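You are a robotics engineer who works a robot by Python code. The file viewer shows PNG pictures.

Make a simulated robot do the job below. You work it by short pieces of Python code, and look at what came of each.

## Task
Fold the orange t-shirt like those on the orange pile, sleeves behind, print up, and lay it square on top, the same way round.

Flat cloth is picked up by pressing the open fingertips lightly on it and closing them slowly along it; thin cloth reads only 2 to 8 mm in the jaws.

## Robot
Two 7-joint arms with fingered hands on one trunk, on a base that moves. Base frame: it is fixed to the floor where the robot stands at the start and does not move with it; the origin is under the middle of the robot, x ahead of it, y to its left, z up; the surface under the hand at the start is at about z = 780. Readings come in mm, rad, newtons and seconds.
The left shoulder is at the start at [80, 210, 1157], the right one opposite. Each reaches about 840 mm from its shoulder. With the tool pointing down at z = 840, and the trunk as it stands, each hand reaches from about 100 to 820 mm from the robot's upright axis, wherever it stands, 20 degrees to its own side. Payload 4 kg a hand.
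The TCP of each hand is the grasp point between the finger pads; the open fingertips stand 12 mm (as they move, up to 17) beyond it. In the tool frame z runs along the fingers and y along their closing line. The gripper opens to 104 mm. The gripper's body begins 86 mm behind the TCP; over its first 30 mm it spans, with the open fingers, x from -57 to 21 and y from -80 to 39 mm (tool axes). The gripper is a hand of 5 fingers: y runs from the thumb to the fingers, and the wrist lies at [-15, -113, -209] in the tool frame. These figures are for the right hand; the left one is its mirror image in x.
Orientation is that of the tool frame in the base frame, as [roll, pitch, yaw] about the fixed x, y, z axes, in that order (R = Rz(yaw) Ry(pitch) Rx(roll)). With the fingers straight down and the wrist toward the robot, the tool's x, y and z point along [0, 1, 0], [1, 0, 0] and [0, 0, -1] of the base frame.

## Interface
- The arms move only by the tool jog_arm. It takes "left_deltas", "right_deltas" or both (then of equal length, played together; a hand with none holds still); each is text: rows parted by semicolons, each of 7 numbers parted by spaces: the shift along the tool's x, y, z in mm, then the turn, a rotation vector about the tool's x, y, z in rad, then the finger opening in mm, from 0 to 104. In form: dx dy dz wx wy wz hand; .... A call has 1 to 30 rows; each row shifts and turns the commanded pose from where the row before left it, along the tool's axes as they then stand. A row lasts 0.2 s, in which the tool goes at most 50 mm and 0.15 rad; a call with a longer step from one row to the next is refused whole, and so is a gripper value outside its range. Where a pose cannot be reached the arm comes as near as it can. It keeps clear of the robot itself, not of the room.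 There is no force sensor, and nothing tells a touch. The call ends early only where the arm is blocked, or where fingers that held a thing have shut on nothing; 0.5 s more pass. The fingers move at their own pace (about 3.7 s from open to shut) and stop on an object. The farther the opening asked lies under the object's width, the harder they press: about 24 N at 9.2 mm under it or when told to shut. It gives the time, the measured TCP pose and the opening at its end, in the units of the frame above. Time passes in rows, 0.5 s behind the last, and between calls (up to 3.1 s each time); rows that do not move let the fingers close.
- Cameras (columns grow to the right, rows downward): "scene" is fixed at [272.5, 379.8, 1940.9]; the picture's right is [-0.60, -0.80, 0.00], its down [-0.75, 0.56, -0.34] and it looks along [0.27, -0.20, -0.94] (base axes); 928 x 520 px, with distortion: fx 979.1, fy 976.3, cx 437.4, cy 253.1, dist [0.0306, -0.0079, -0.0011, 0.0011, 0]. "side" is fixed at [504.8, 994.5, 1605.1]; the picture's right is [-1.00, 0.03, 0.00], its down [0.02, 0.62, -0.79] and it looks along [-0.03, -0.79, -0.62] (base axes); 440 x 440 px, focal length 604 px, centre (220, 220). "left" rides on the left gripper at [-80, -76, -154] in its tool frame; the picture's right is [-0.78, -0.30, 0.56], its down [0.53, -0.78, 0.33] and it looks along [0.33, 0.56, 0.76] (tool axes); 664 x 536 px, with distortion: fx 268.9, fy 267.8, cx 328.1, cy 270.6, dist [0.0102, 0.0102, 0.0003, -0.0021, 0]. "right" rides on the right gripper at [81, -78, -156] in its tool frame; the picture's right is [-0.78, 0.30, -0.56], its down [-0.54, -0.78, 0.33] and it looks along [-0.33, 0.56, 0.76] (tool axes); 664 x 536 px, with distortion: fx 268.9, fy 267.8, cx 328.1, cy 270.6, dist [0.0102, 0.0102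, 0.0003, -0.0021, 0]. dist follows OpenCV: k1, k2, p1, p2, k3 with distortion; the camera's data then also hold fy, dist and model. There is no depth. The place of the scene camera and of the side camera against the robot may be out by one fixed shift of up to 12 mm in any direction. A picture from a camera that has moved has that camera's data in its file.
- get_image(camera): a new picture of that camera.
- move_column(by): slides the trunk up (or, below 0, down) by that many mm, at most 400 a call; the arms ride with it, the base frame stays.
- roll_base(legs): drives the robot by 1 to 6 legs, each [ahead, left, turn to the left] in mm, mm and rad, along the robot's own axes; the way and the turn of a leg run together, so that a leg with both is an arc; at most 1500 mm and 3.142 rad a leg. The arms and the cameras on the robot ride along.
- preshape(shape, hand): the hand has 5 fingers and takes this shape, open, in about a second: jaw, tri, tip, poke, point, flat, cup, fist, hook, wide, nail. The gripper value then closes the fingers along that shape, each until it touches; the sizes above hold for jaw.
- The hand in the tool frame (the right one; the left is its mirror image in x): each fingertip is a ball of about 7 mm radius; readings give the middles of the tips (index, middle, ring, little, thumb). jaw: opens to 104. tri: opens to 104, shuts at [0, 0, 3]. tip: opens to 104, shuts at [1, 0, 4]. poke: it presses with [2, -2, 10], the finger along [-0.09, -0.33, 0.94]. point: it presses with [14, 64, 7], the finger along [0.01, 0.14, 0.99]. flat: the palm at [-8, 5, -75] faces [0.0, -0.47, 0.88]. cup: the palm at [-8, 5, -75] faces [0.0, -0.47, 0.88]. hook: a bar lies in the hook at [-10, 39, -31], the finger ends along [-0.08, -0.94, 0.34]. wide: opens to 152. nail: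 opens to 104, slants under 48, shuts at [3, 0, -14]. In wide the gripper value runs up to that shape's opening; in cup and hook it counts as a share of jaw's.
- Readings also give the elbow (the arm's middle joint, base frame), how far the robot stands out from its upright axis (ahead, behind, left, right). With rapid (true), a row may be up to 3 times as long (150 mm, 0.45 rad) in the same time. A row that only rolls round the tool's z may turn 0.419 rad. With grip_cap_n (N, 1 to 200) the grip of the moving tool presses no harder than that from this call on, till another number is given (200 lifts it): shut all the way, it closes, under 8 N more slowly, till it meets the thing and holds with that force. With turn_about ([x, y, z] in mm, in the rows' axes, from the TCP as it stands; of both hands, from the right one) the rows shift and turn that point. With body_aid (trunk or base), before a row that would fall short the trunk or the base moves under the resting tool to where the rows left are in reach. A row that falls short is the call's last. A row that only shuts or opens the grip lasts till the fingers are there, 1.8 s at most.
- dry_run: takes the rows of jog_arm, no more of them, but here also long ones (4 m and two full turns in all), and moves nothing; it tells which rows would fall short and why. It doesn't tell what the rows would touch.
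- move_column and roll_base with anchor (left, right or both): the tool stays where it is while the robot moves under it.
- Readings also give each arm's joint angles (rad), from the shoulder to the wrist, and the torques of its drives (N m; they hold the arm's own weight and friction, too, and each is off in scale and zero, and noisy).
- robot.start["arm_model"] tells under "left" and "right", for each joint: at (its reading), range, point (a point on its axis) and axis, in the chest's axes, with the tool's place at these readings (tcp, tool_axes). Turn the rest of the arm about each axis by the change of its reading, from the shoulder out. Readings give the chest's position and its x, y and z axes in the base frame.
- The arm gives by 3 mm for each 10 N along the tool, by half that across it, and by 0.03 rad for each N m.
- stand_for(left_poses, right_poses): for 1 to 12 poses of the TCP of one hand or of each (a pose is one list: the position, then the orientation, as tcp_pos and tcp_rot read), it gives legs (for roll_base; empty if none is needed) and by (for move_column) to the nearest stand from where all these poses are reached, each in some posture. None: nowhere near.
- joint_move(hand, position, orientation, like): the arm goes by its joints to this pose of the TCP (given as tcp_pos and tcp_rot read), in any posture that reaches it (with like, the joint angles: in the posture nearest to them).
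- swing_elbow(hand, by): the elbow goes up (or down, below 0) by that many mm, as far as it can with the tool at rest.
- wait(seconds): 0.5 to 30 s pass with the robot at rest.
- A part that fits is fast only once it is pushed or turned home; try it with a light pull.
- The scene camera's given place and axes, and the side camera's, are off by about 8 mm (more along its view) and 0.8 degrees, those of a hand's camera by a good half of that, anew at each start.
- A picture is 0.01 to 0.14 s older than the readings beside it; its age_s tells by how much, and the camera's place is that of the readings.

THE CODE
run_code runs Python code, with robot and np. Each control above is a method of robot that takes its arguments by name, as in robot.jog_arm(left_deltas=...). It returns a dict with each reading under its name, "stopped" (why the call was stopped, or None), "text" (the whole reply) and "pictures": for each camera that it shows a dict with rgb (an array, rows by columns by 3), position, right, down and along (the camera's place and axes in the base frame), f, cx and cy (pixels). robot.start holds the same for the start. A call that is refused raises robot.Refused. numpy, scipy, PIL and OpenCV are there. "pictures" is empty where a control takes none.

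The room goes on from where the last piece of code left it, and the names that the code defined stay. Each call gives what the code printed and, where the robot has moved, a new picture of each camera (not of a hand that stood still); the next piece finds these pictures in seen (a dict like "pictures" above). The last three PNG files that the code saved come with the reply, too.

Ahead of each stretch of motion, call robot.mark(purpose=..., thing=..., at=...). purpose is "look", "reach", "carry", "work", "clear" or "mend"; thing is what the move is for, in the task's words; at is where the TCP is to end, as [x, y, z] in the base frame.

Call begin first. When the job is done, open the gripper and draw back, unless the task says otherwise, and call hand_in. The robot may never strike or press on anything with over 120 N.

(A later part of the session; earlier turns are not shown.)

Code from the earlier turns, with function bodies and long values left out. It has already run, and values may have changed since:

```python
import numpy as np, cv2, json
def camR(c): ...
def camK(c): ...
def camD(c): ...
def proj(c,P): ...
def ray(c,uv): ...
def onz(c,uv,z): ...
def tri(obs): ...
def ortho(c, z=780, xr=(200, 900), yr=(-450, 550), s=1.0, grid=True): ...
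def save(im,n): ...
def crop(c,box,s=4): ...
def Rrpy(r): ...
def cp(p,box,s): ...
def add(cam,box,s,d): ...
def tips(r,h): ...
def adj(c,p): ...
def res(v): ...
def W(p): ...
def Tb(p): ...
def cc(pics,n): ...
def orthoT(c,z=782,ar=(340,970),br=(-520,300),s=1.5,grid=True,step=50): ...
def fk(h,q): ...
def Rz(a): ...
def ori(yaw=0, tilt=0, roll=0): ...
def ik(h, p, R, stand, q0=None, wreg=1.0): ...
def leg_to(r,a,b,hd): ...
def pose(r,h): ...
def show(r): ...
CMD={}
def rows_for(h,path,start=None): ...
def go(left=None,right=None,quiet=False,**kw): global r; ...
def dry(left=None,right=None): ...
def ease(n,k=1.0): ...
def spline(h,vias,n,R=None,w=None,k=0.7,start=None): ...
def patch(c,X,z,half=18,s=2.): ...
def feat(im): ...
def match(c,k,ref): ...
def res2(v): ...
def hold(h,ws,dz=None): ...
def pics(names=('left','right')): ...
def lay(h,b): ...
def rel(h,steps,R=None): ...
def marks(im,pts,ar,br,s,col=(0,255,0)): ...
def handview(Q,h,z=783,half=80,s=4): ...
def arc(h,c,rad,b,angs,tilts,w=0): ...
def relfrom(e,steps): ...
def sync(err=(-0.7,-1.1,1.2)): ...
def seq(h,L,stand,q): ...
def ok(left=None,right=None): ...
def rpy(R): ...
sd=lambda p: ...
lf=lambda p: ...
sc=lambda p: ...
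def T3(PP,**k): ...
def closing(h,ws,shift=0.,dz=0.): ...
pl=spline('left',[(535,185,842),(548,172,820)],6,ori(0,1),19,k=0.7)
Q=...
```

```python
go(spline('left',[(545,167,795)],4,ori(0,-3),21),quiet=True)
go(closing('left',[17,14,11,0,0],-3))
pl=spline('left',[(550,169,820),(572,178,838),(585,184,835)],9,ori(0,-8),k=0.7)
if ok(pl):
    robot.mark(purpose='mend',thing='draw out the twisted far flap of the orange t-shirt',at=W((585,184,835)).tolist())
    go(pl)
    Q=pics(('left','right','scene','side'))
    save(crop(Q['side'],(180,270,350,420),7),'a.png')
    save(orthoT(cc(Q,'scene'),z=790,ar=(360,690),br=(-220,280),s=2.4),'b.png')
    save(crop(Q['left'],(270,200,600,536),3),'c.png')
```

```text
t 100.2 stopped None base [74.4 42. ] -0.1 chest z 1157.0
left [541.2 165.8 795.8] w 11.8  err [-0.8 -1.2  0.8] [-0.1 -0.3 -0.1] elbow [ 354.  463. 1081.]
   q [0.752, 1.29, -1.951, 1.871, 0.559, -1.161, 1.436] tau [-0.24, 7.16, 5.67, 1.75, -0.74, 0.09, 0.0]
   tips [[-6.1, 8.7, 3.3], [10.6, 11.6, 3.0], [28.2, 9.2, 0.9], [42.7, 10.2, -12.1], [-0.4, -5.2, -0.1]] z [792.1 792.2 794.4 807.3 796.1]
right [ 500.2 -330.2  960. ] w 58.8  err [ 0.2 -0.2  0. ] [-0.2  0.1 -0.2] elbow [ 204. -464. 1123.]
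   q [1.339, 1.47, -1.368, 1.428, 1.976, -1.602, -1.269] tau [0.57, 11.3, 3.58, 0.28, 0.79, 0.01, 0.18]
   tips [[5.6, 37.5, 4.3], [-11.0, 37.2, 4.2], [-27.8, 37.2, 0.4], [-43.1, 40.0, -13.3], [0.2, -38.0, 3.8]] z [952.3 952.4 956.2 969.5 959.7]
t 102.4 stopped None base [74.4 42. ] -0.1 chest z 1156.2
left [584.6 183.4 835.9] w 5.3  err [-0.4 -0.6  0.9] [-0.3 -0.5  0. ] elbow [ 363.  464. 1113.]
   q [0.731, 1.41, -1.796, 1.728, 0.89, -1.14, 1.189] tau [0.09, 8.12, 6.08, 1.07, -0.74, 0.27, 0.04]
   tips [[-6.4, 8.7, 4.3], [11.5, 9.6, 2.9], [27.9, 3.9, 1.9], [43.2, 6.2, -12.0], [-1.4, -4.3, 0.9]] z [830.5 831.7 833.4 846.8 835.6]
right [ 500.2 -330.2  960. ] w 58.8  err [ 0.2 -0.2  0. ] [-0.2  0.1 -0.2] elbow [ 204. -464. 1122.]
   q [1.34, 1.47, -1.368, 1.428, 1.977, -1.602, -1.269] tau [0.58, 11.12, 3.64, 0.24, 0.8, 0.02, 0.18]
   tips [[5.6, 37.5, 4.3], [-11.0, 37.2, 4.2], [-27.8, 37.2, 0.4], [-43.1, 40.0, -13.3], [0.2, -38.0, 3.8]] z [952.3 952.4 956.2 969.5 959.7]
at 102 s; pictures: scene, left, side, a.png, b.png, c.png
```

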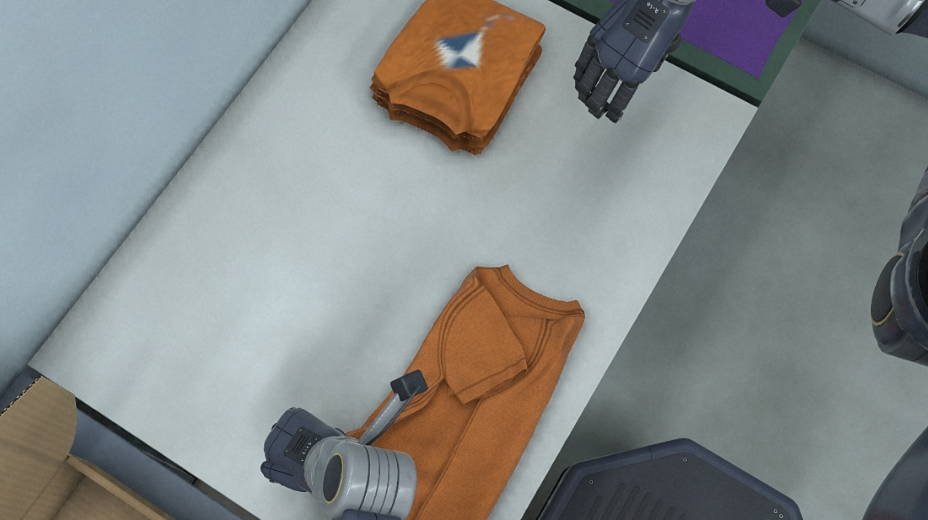

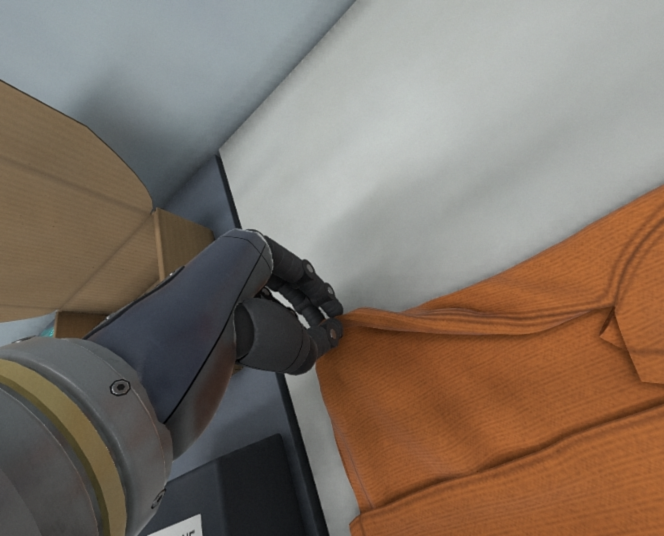

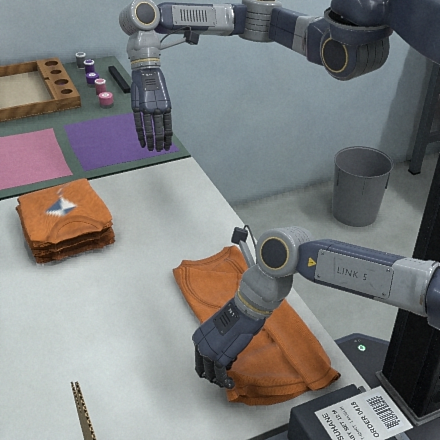

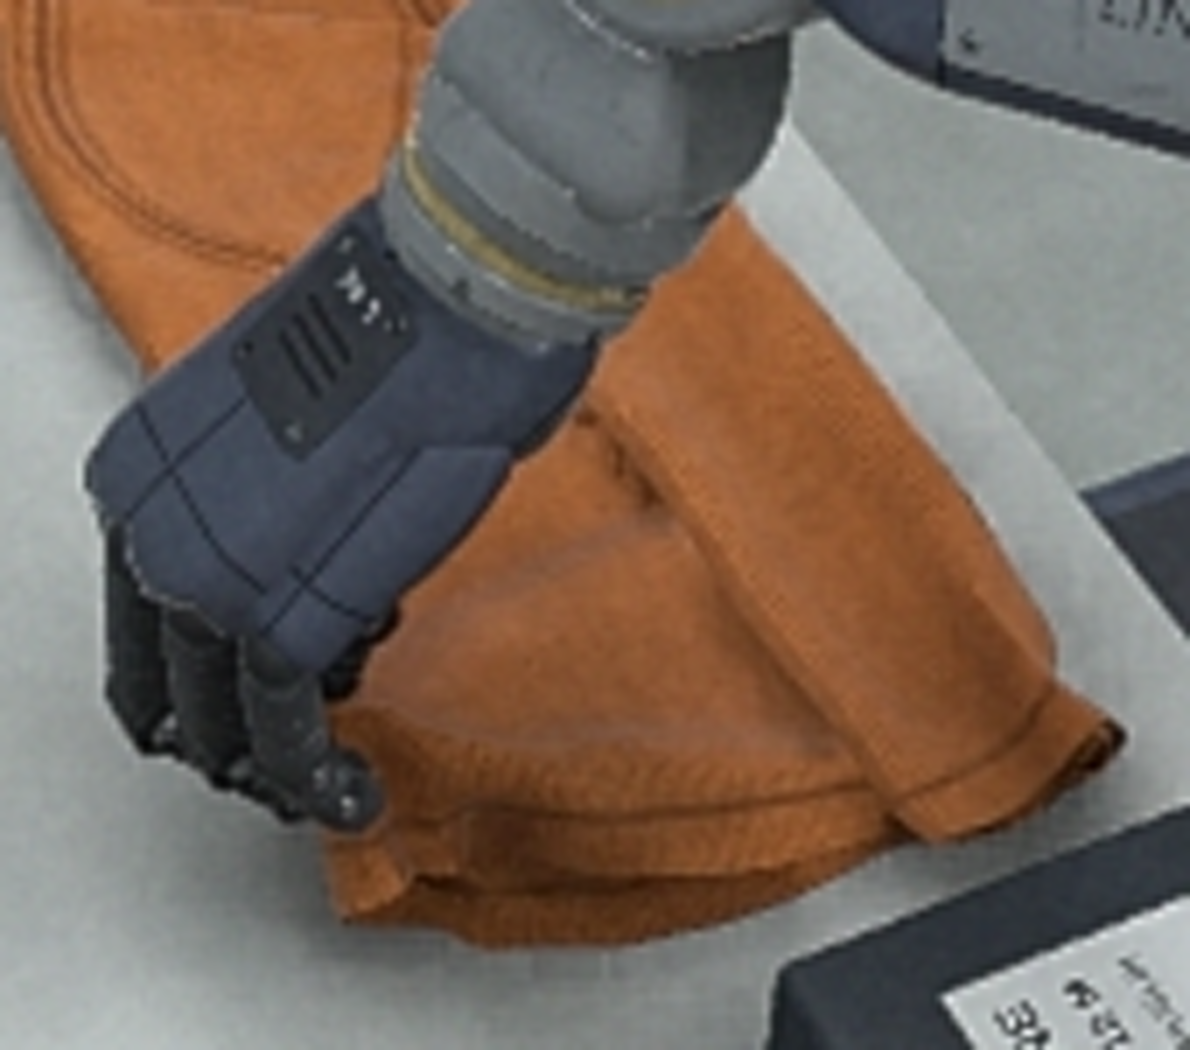

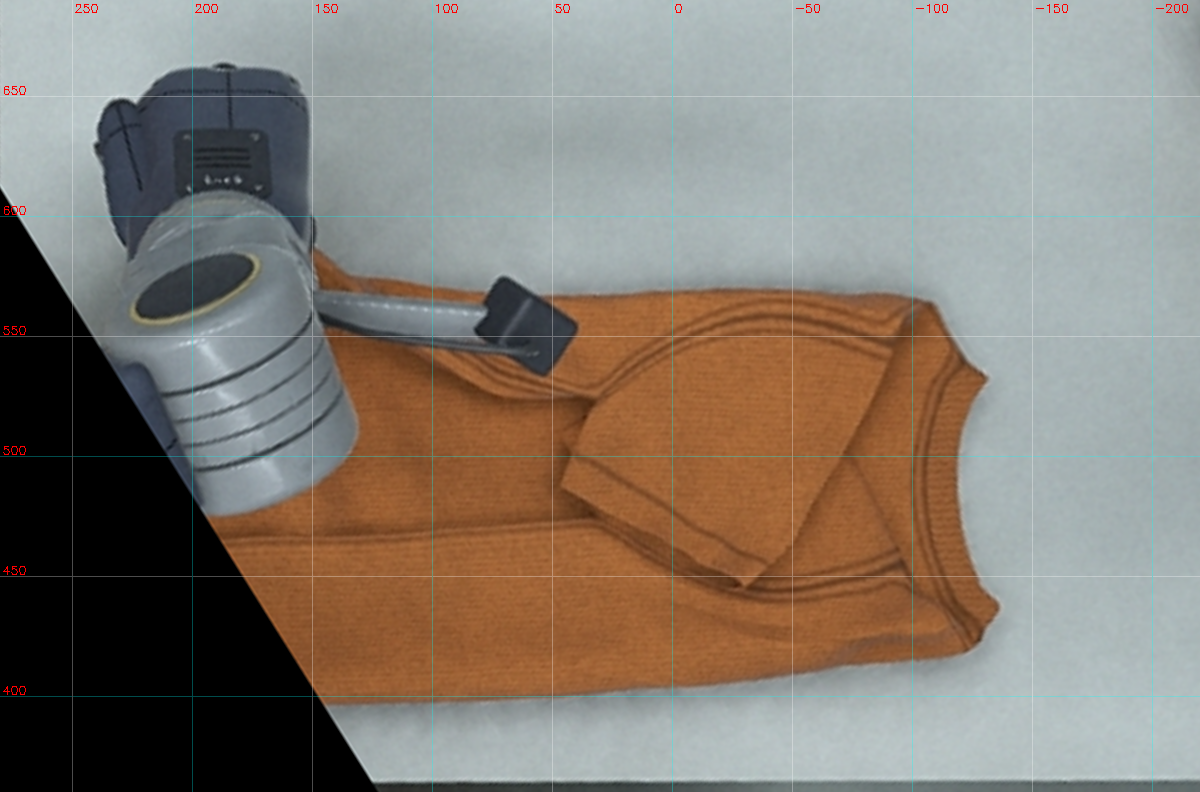

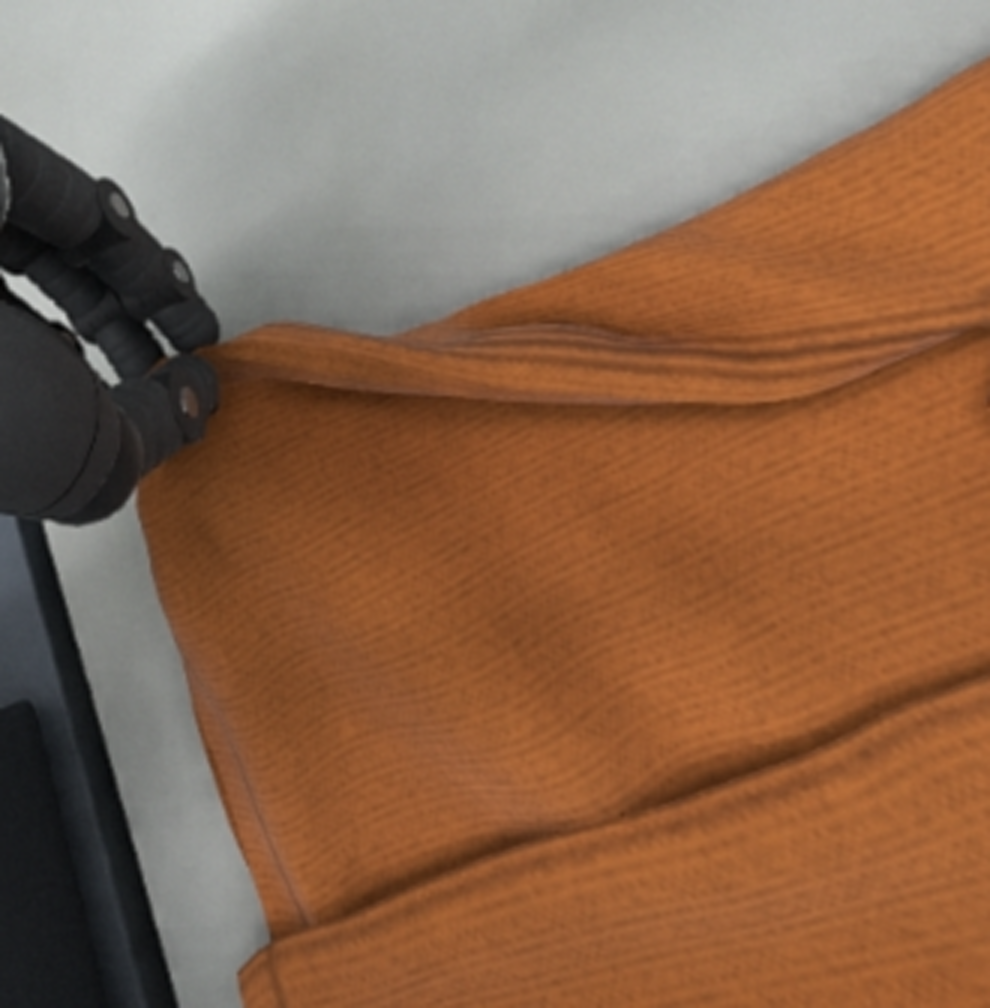

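```python
P20=dict(Q)
pl=spline('left',[(560,187,846),(532,189,832),(516,190,806)],11,ori(0,22),k=0.7)
if ok(pl):
    robot.mark(purpose='mend',thing='fold the far flap of the orange t-shirt behind again',at=W((516,190,806)).tolist())
    go(pl)
    Q=pics(('left','right','scene','side'))
    save(crop(Q['side'],(180,270,350,420),7),'a.png')
    save(orthoT(cc(Q,'scene'),z=790,ar=(360,690),br=(-220,280),s=2.4),'b.png')
    save(crop(Q['left'],(270,200,600,536),3),'c.png')
```

```text
t 104.9 stopped None base [74.4 42. ] -0.1 chest z 1156.2
left [515.3 189.3 806.6] w 5.3  err [-0.7 -0.7  0.6] [-0.1 -0.5 -0. ] elbow [ 289.  492. 1036.]
   q [1.014, 1.114, -2.307, 2.084, -0.326, -1.255, 1.758] tau [-0.15, 5.91, 4.3, 3.03, -1.17, -0.12, 0.06]
   tips [[-6.4, 8.7, 4.3], [11.5, 9.6, 2.9], [27.3, 3.9, 1.6], [43.2, 6.2, -12.0], [-1.4, -4.3, 0.9]] z [806.  807.6 806.6 820.  804.1]
right [ 500.2 -330.1  960. ] w 58.8  err [ 0.2 -0.1  0. ] [-0.2  0.1 -0.2] elbow [ 204. -464. 1122.]
   q [1.339, 1.47, -1.368, 1.426, 1.976, -1.602, -1.269] tau [0.6, 11.36, 3.6, 0.2, 0.8, 0.03, 0.19]
   tips [[5.6, 37.5, 4.3], [-11.0, 37.2, 4.2], [-27.8, 37.2, 0.4], [-43.1, 40.0, -13.3], [0.2, -38.0, 3.8]] z [952.3 952.4 956.2 969.5 959.7]
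at 105 s; pictures: scene, left, side, a.png, b.png, c.png
```

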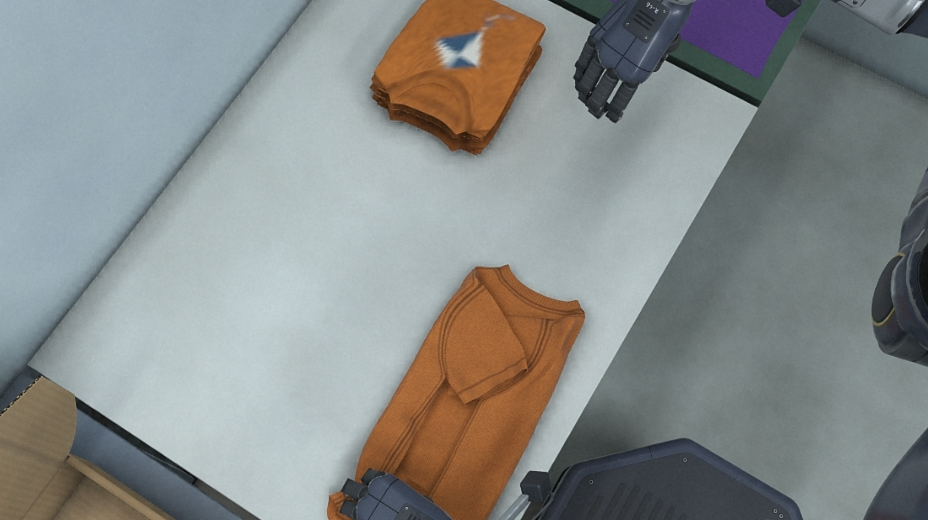

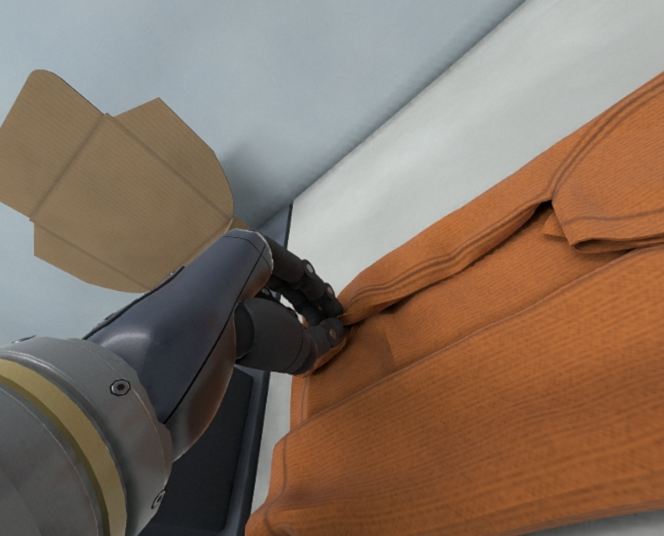

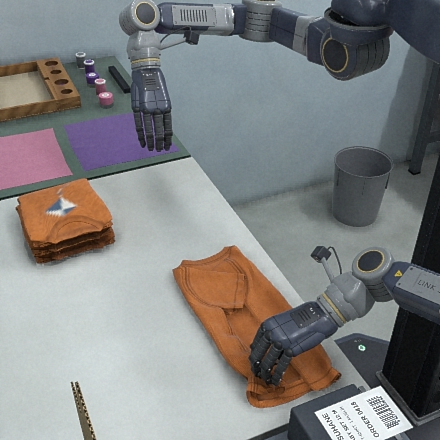

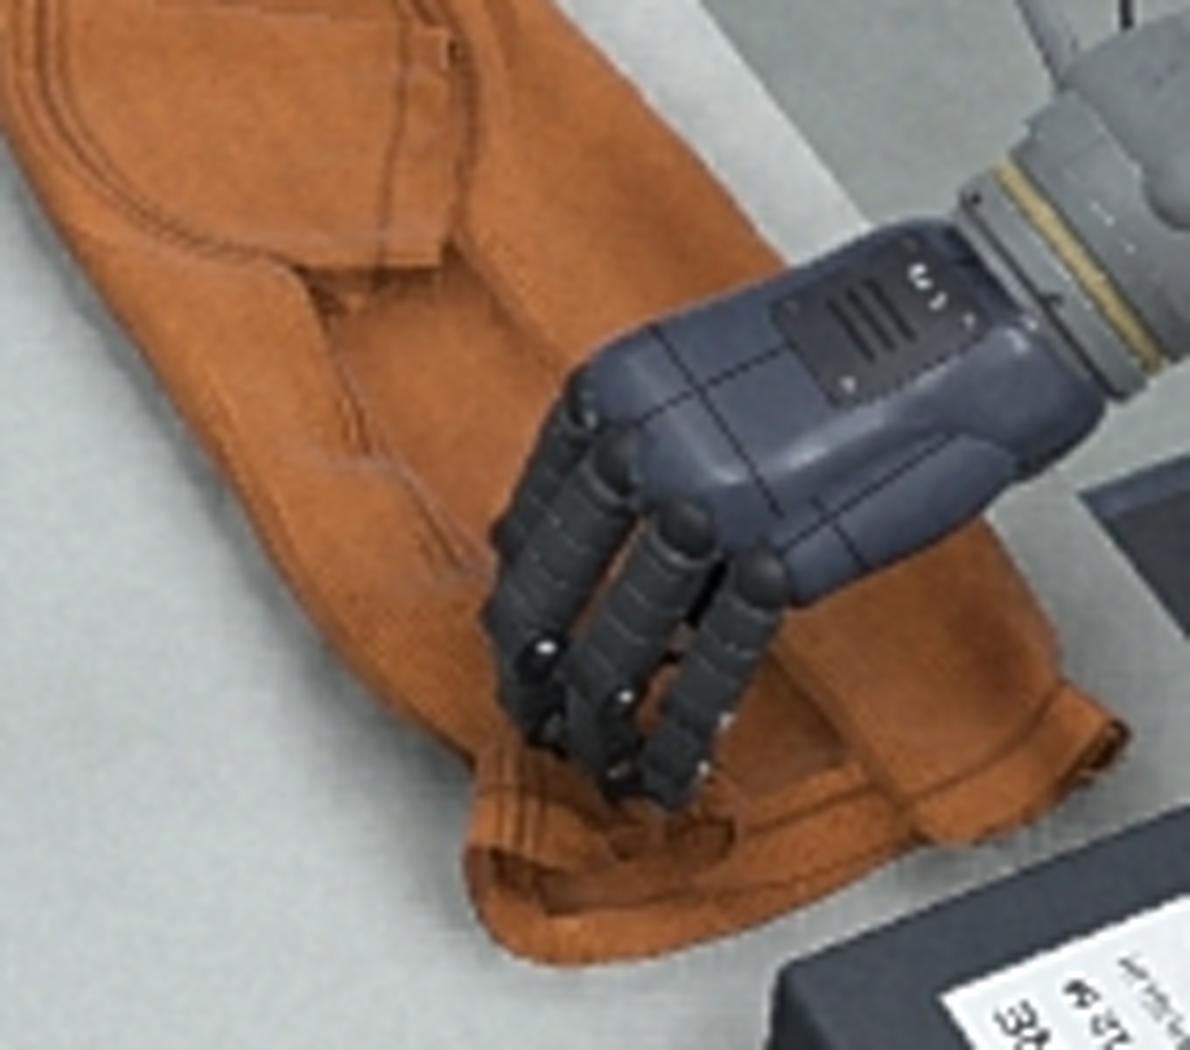

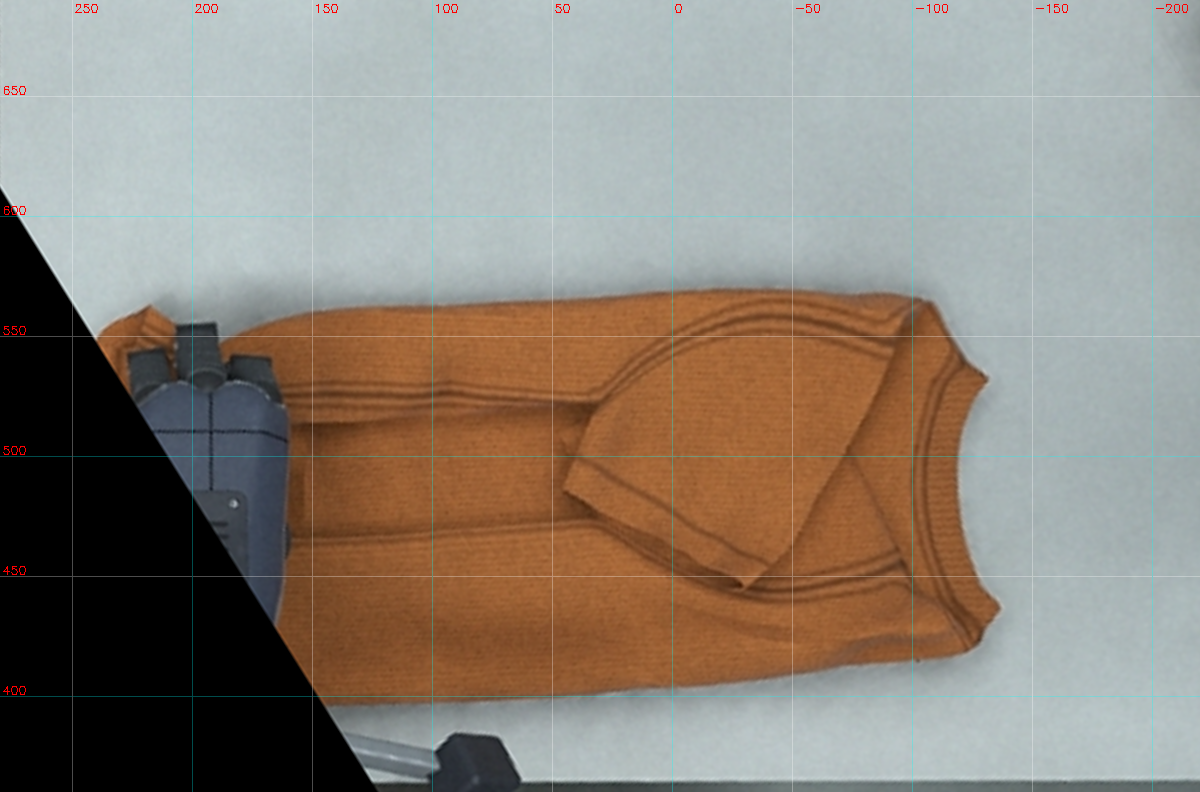

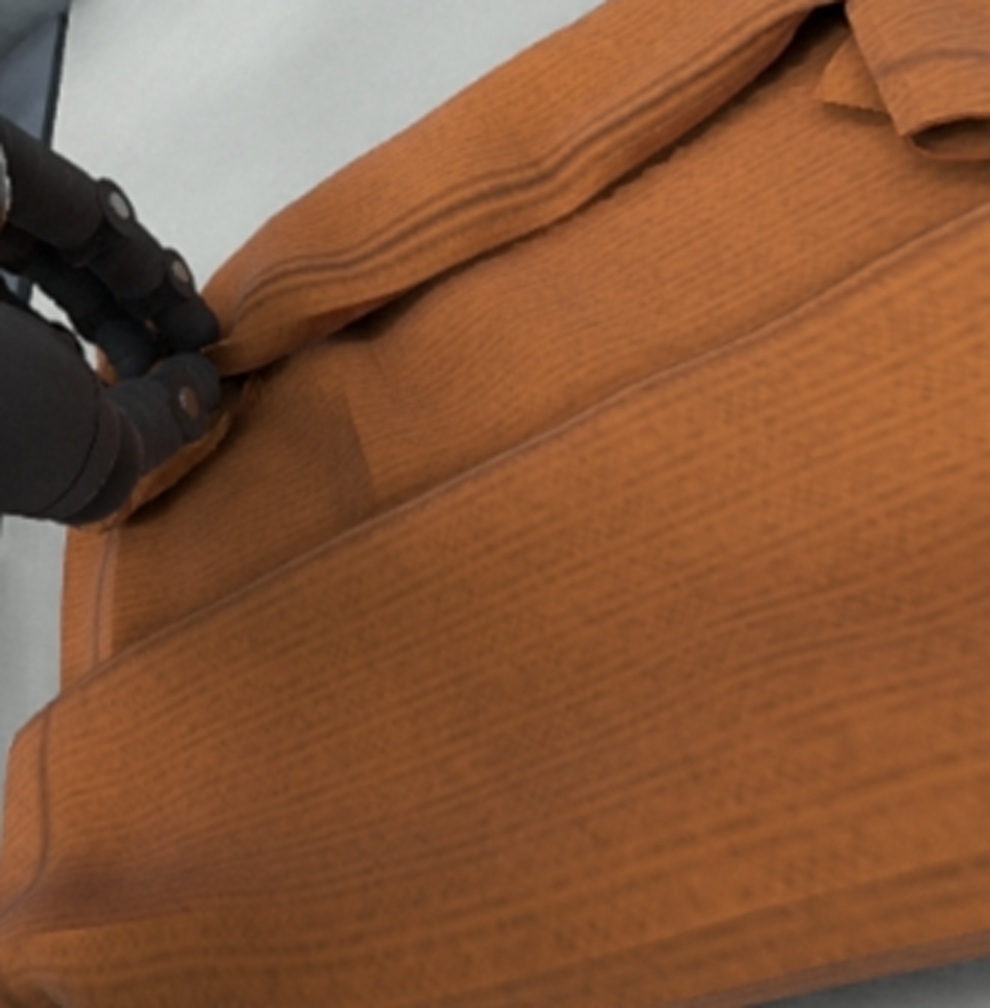

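```python
P21=dict(Q)
pl=relfrom(CMD['left'],[(-1,0,0,14),(-3,0,1,20),(-6,0,3,26),(-8,0,8,32),(-8,0,22,36)])
pl+=spline('left',[(520,200,858),(537,216,858)],15,ori(-90,1.5),36,k=0.35,start=pl[-1])
pr=spline('right',[(465,-130,935),(430,100,890)],20,ori(90,1.5),36,k=0.8)
if ok(pl,pr):
    robot.mark(purpose='reach',thing='both hem corners of the orange t-shirt',at=W((537,216,797)).tolist())
    go(pl,pr)
    Q=pics(('left','right','scene','side'))
    save(crop(Q['side'],(180,300,360,430),7),'a.png')
    save(np.vstack([orthoT(cc(Q,h),z=788,ar=(380,590),br=(80,290),s=3,step=20) for h in('left','right')]),'b.png')
    save(crop(Q['left'],(270,200,600,536),3),'c.png')
```

```text
t 111.7 stopped None base [74.4 42. ] -0.1 chest z 1157.3
left [536.4 215.3 858.8] w 36.0  err [-0.6 -0.7  0.8] [-0.2 -0.2  0.1] elbow [ 311.  507. 1135.]
   q [0.958, 1.48, -1.801, 1.501, 2.152, -1.033, -1.269] tau [-0.45, 8.33, 6.4, 0.55, 0.78, 0.28, 0.04]
   tips [[-6.1, 24.8, 3.9], [11.0, 25.6, 3.7], [27.9, 25.5, 0.2], [43.8, 26.9, -12.5], [-0.2, -26.2, 2.5]] z [855.6 855.9 859.4 872.2 855.5]
right [430.   99.7 889.6] w 36.5  err [ 0.  -0.3 -0.4] [-0.2  0.  -0.2] elbow [ 406. -318. 1084.]
   q [0.466, 1.319, -1.613, 1.848, 1.456, -0.942, -0.227] tau [0.69, 8.37, 3.46, 1.63, 0.19, 0.66, 0.16]
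   tips [[6.2, 25.0, 3.6], [-11.3, 24.9, 4.2], [-27.3, 25.1, 0.2], [-42.5, 28.3, -11.9], [0.0, -25.6, 2.8]] z [886.6 886.  890.  902.1 886.2]
at 112 s; pictures: scene, right, left, side, a.png, b.png, c.png
```

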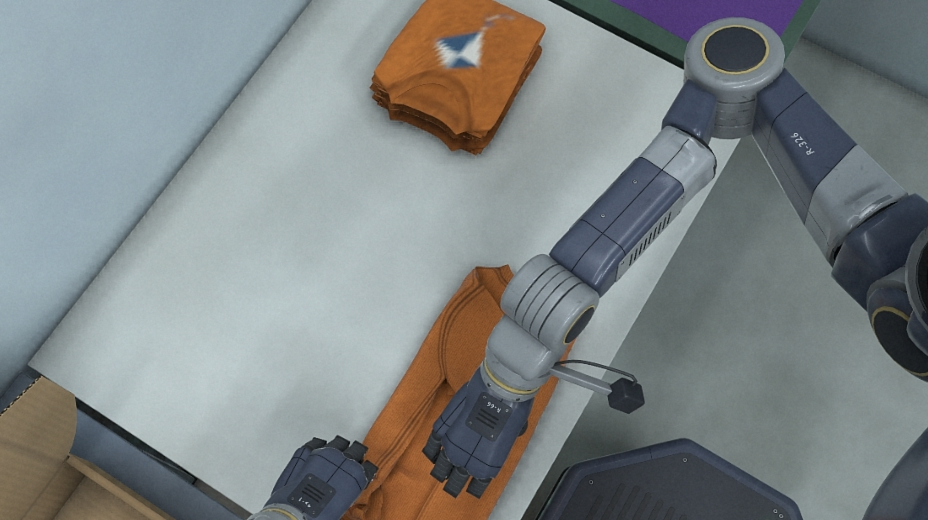

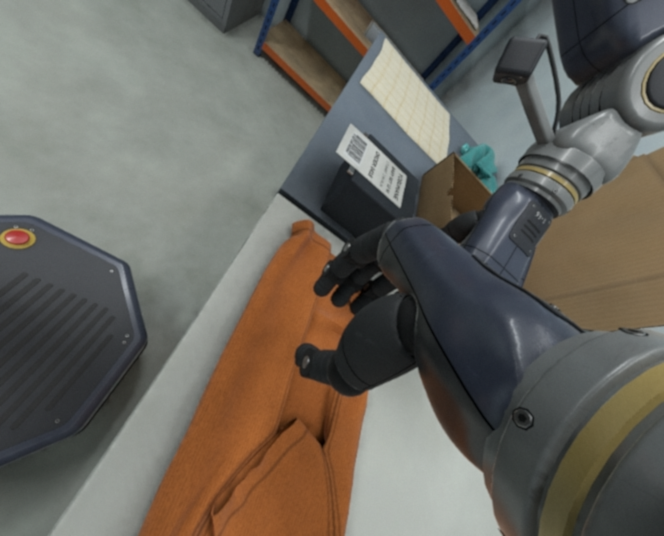

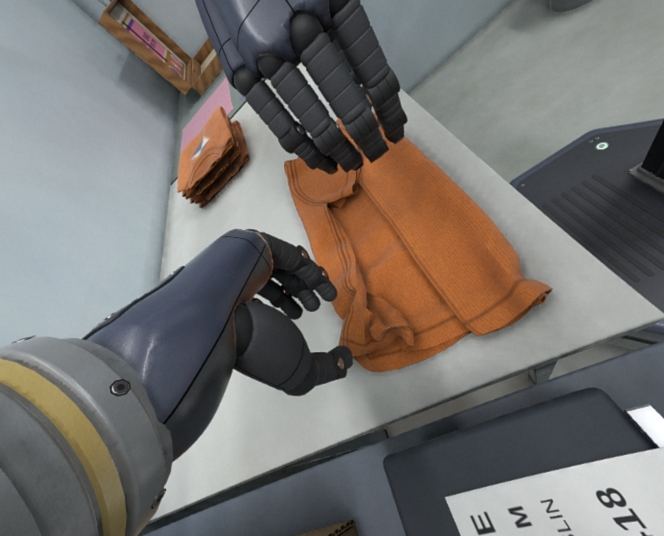

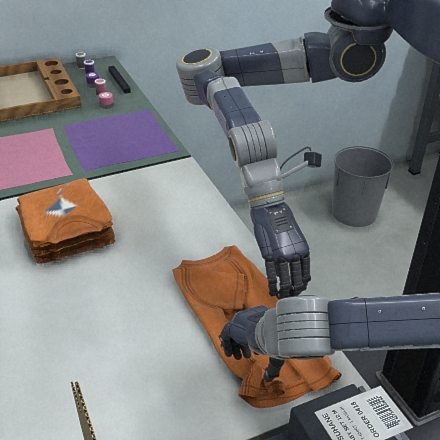

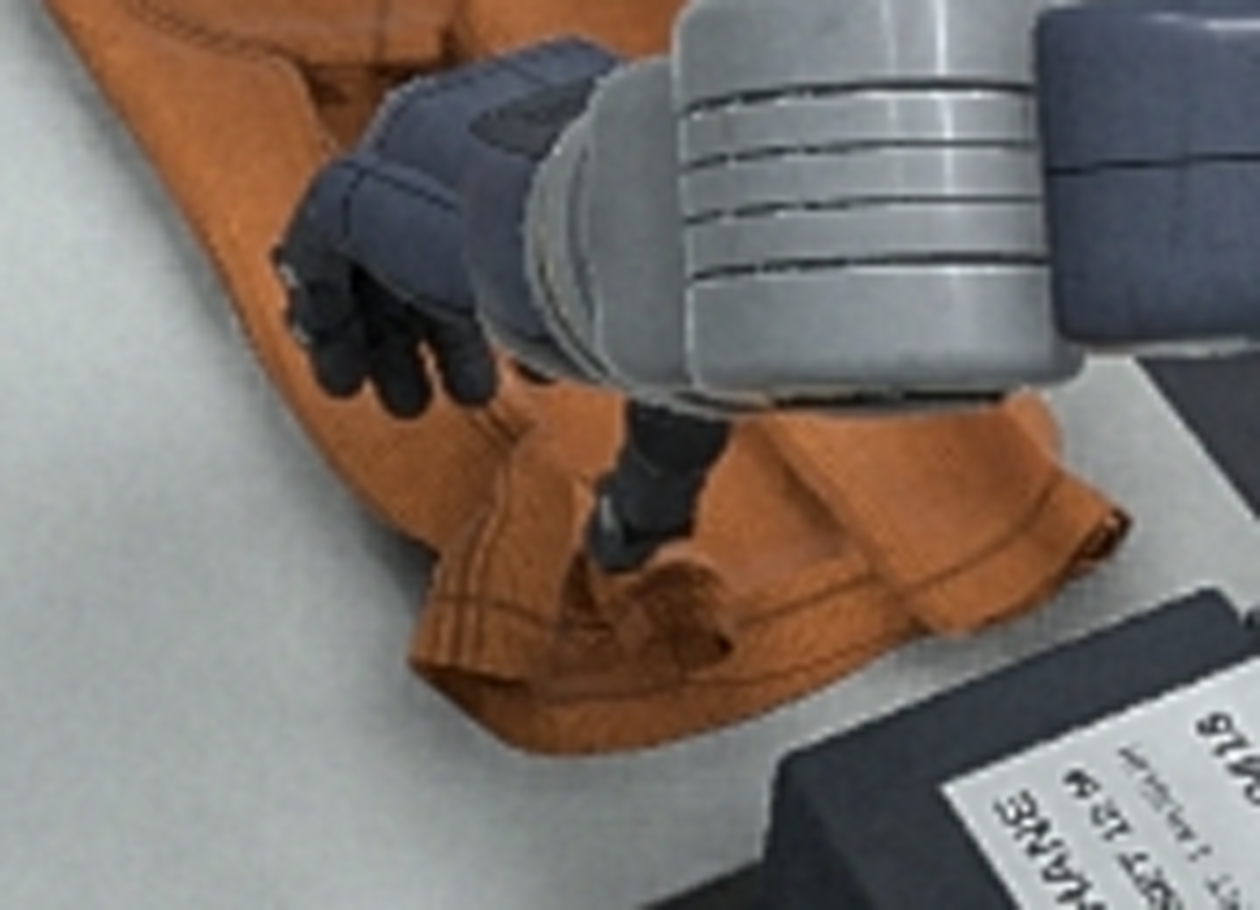

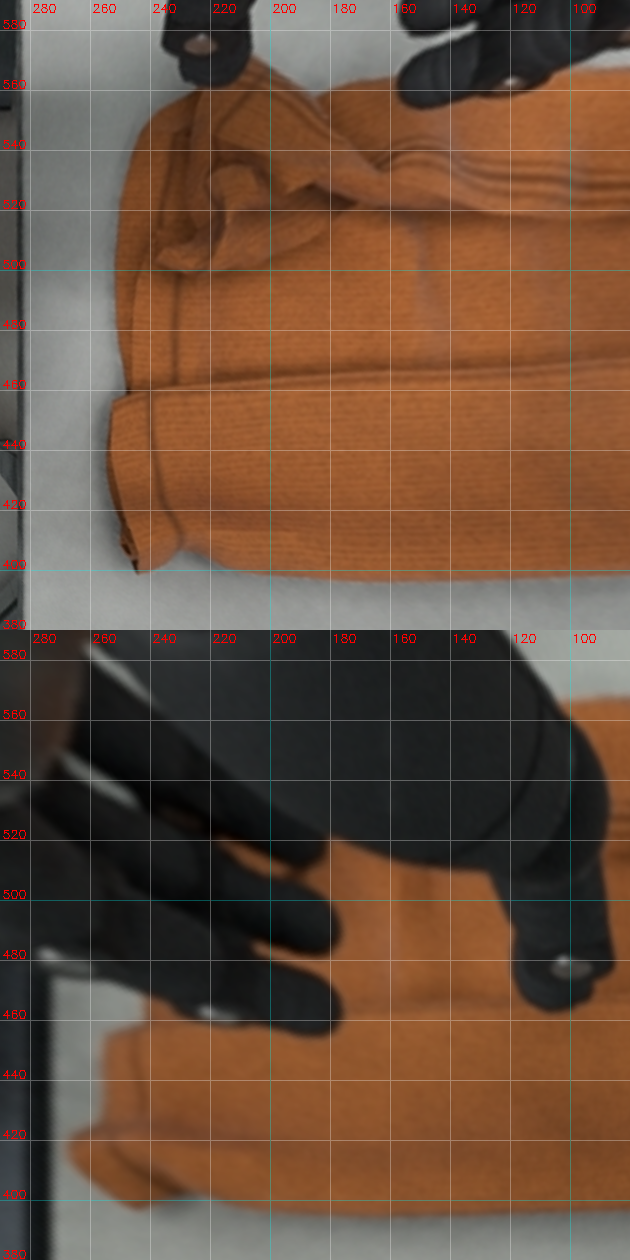

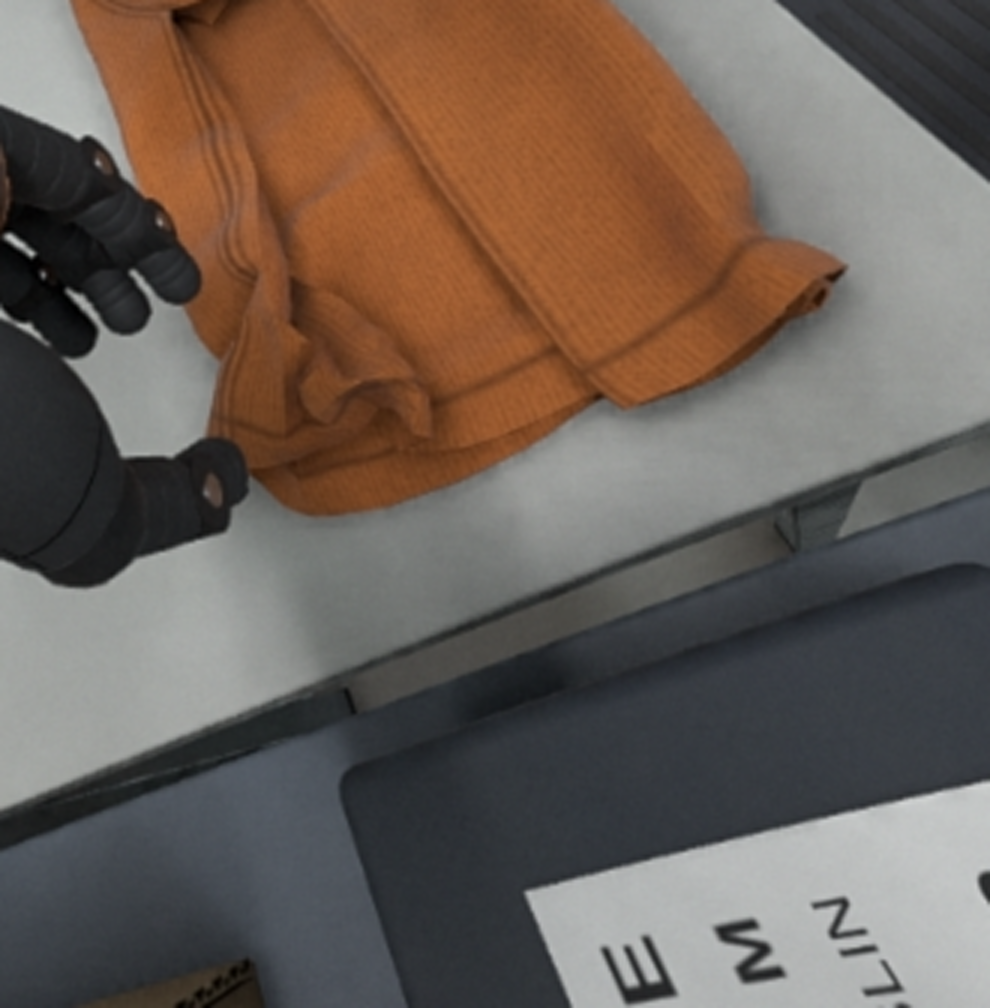

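```python
P22=dict(Q)
pr=spline('right',[(428,195,850),(428,222,815),(428,222,792)],10,ori(90,1.2),36,k=0.8)
pl=spline('left',[(539,214,820),(539,214,791.5)],10,ori(-90,3.5),36,k=0.8)
if ok(pl,pr):
    go(pl,pr)
    Q=pics(('left','right','side'))
    save(np.hstack([crop(Q['left'],(230,200,450,420),4),crop(Q['right'],(200,200,420,420),4)]),'a.png')
```

```text
t 114.2 stopped None base [74.4 42. ] -0.1 chest z 1157.0
left [538.5 212.8 794.1] w 36.2  err [-0.5 -1.2  2.6] [-0.2 -0.4  0.2] elbow [ 311.  498. 1087.]
   q [0.942, 1.314, -1.855, 1.391, 2.096, -0.986, -1.388] tau [-0.49, 7.81, 4.31, 0.73, 0.34, -0.14, -0.04]
   tips [[-6.4, 23.8, 3.8], [11.0, 25.6, 3.7], [27.9, 25.5, 0.2], [43.8, 26.9, -12.5], [-0.2, -26.2, 2.5]] z [791.8 792.1 795.7 808.6 789.9]
right [427.7 222.8 795. ] w 36.7  err [-0.3  0.8  3. ] [ 0.2 -0.  -0.1] elbow [ 432. -195. 1043.]
   q [0.019, 1.173, -1.693, 1.442, 1.269, -0.74, -0.133] tau [0.56, 8.94, 1.56, 1.08, -0.12, -0.07, 0.11]
   tips [[6.2, 25.0, 3.6], [-11.3, 24.9, 4.2], [-27.3, 25.1, 0.2], [-42.5, 28.3, -11.9], [0.0, -25.6, 2.8]] z [792.  791.4 795.4 807.6 791.6]
at 114 s; pictures: scene, right, left, side, a.png
```

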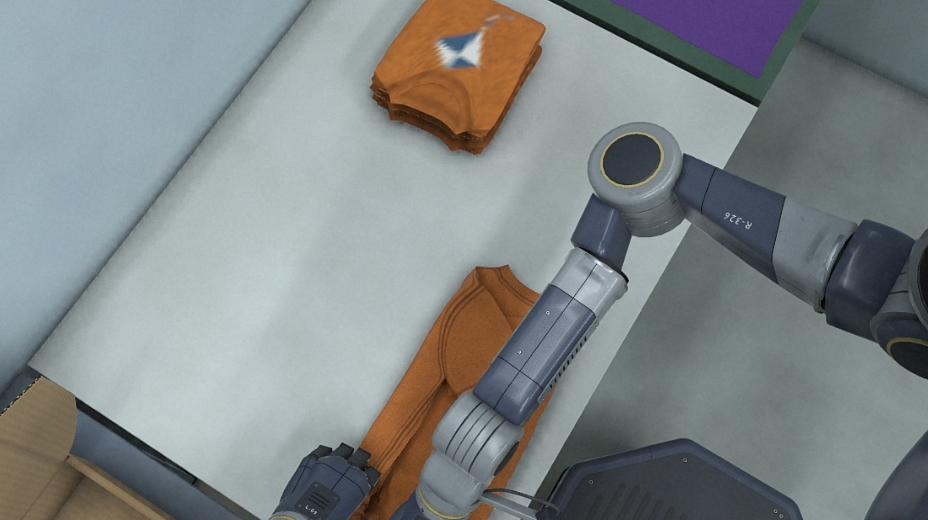

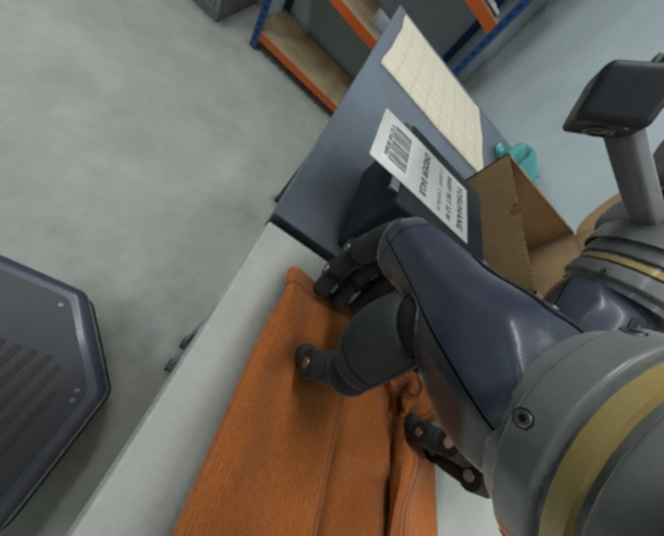

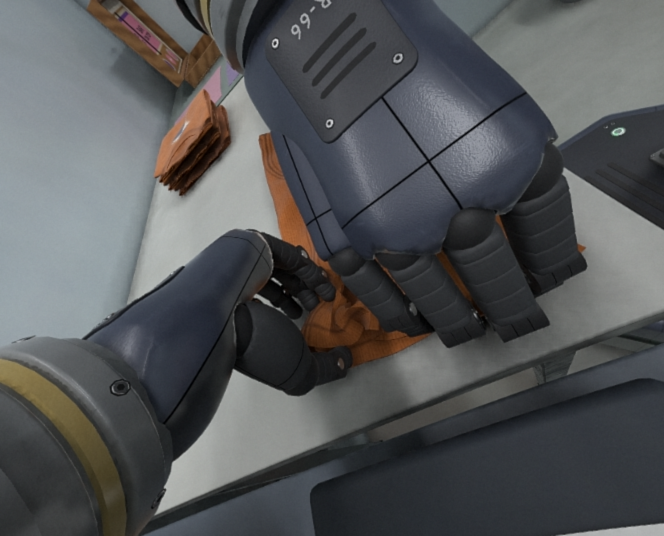

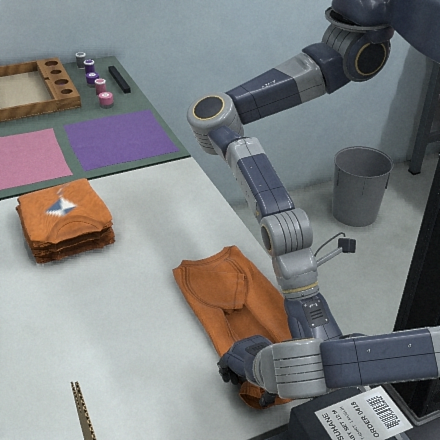

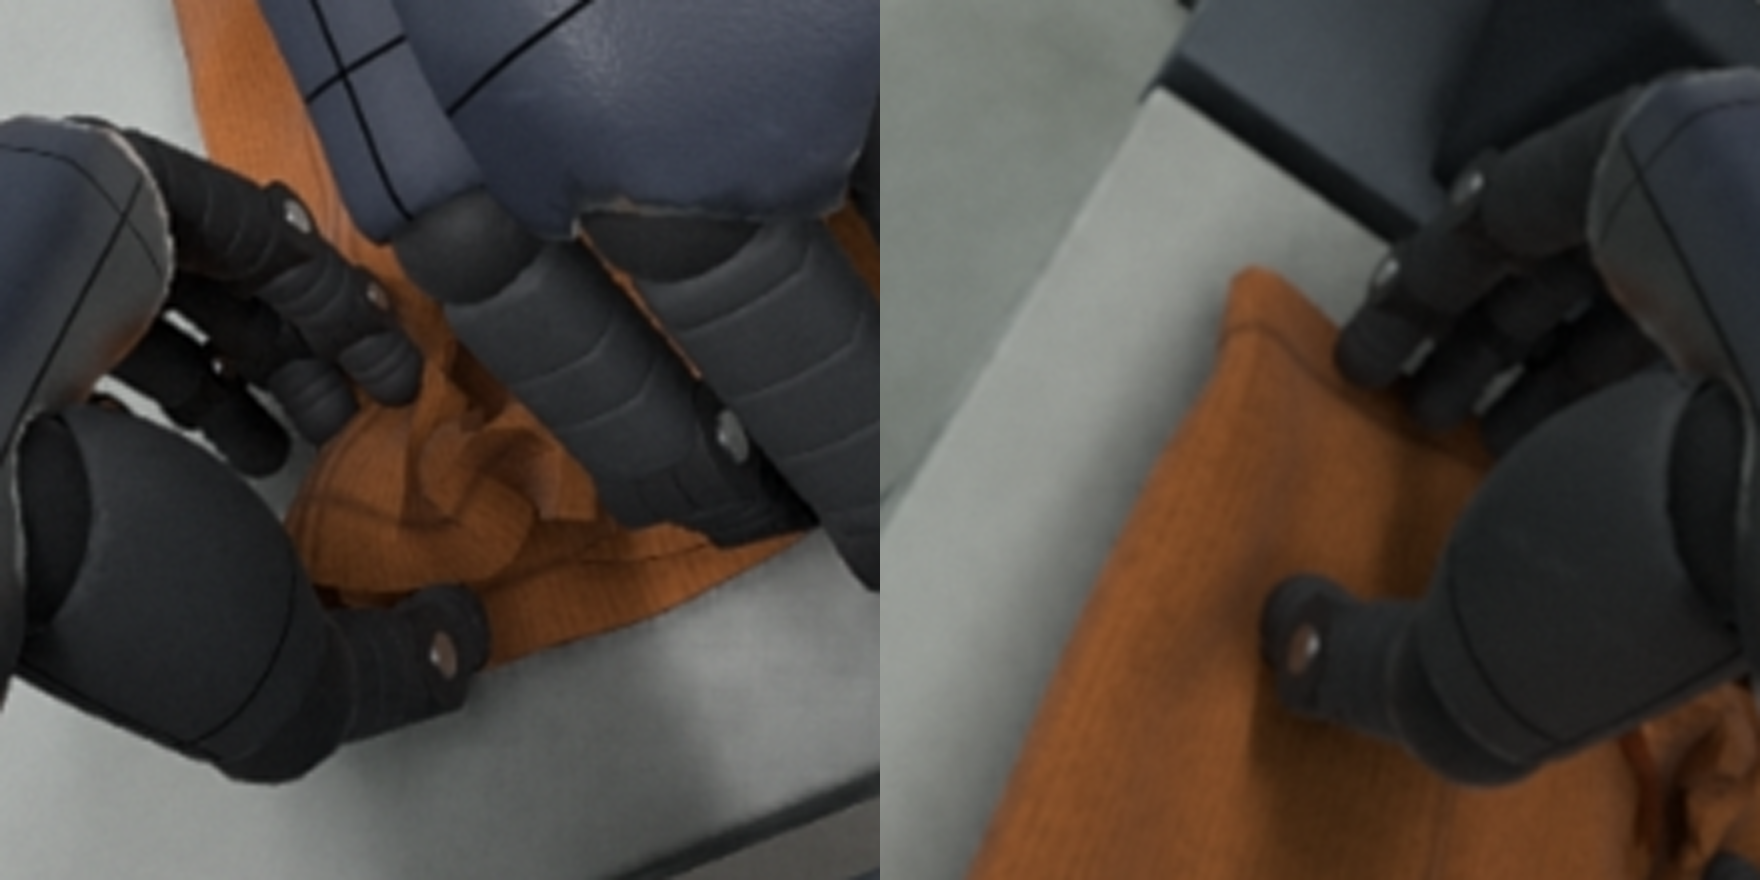

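```python
ws=[32,28,24,20,16,13,10,0,0]
pl=closing('left',ws,13,-0.5);pr=closing('right',ws,-19,-0.5)
if ok(pl,pr):
    robot.mark(purpose='work',thing='pinch both hem corners of the orange t-shirt',at=W((538,200,794)).tolist())
    go(pl,pr,grip_cap_n=12)
    Q=pics(('left','right','side'))
    save(np.hstack([crop(Q['left'],(230,200,450,420),4),crop(Q['right'],(200,200,420,420),4)]),'a.png')
```

```text
t 116.8 stopped None base [74.4 42. ] -0.1 chest z 1157.6
left [538.7 200.1 794.1] w 9.8  err [-0.3 -0.9  3.1] [-0.2 -0.4  0.1] elbow [ 318.  495. 1089.]
   q [0.913, 1.319, -1.866, 1.4, 2.096, -0.956, -1.36] tau [-0.62, 7.36, 3.46, 0.79, 0.08, 0.11, -0.05]
   tips [[-6.0, 10.9, 3.0], [10.7, 9.1, 2.6], [27.2, 7.3, -0.3], [43.4, 10.4, -12.5], [-1.3, -4.8, 0.6]] z [791.8 792.2 795.1 807.5 793.2]
right [428.2 204.5 794.6] w 11.0  err [0.2 1.5 3.1] [ 0.5 -0.  -0.2] elbow [ 428. -214. 1041.]
   q [0.091, 1.161, -1.712, 1.496, 1.26, -0.74, -0.15] tau [0.74, 8.73, 1.4, 1.34, -0.04, -0.46, 0.12]
   tips [[6.9, 11.9, 4.1], [-10.5, 11.7, 3.3], [-25.6, 8.9, -0.1], [-41.8, 10.1, -11.8], [0.9, -5.4, 1.9]] z [790.9 791.6 795.  806.7 792.5]
at 117 s; pictures: scene, right, left, side, a.png
```

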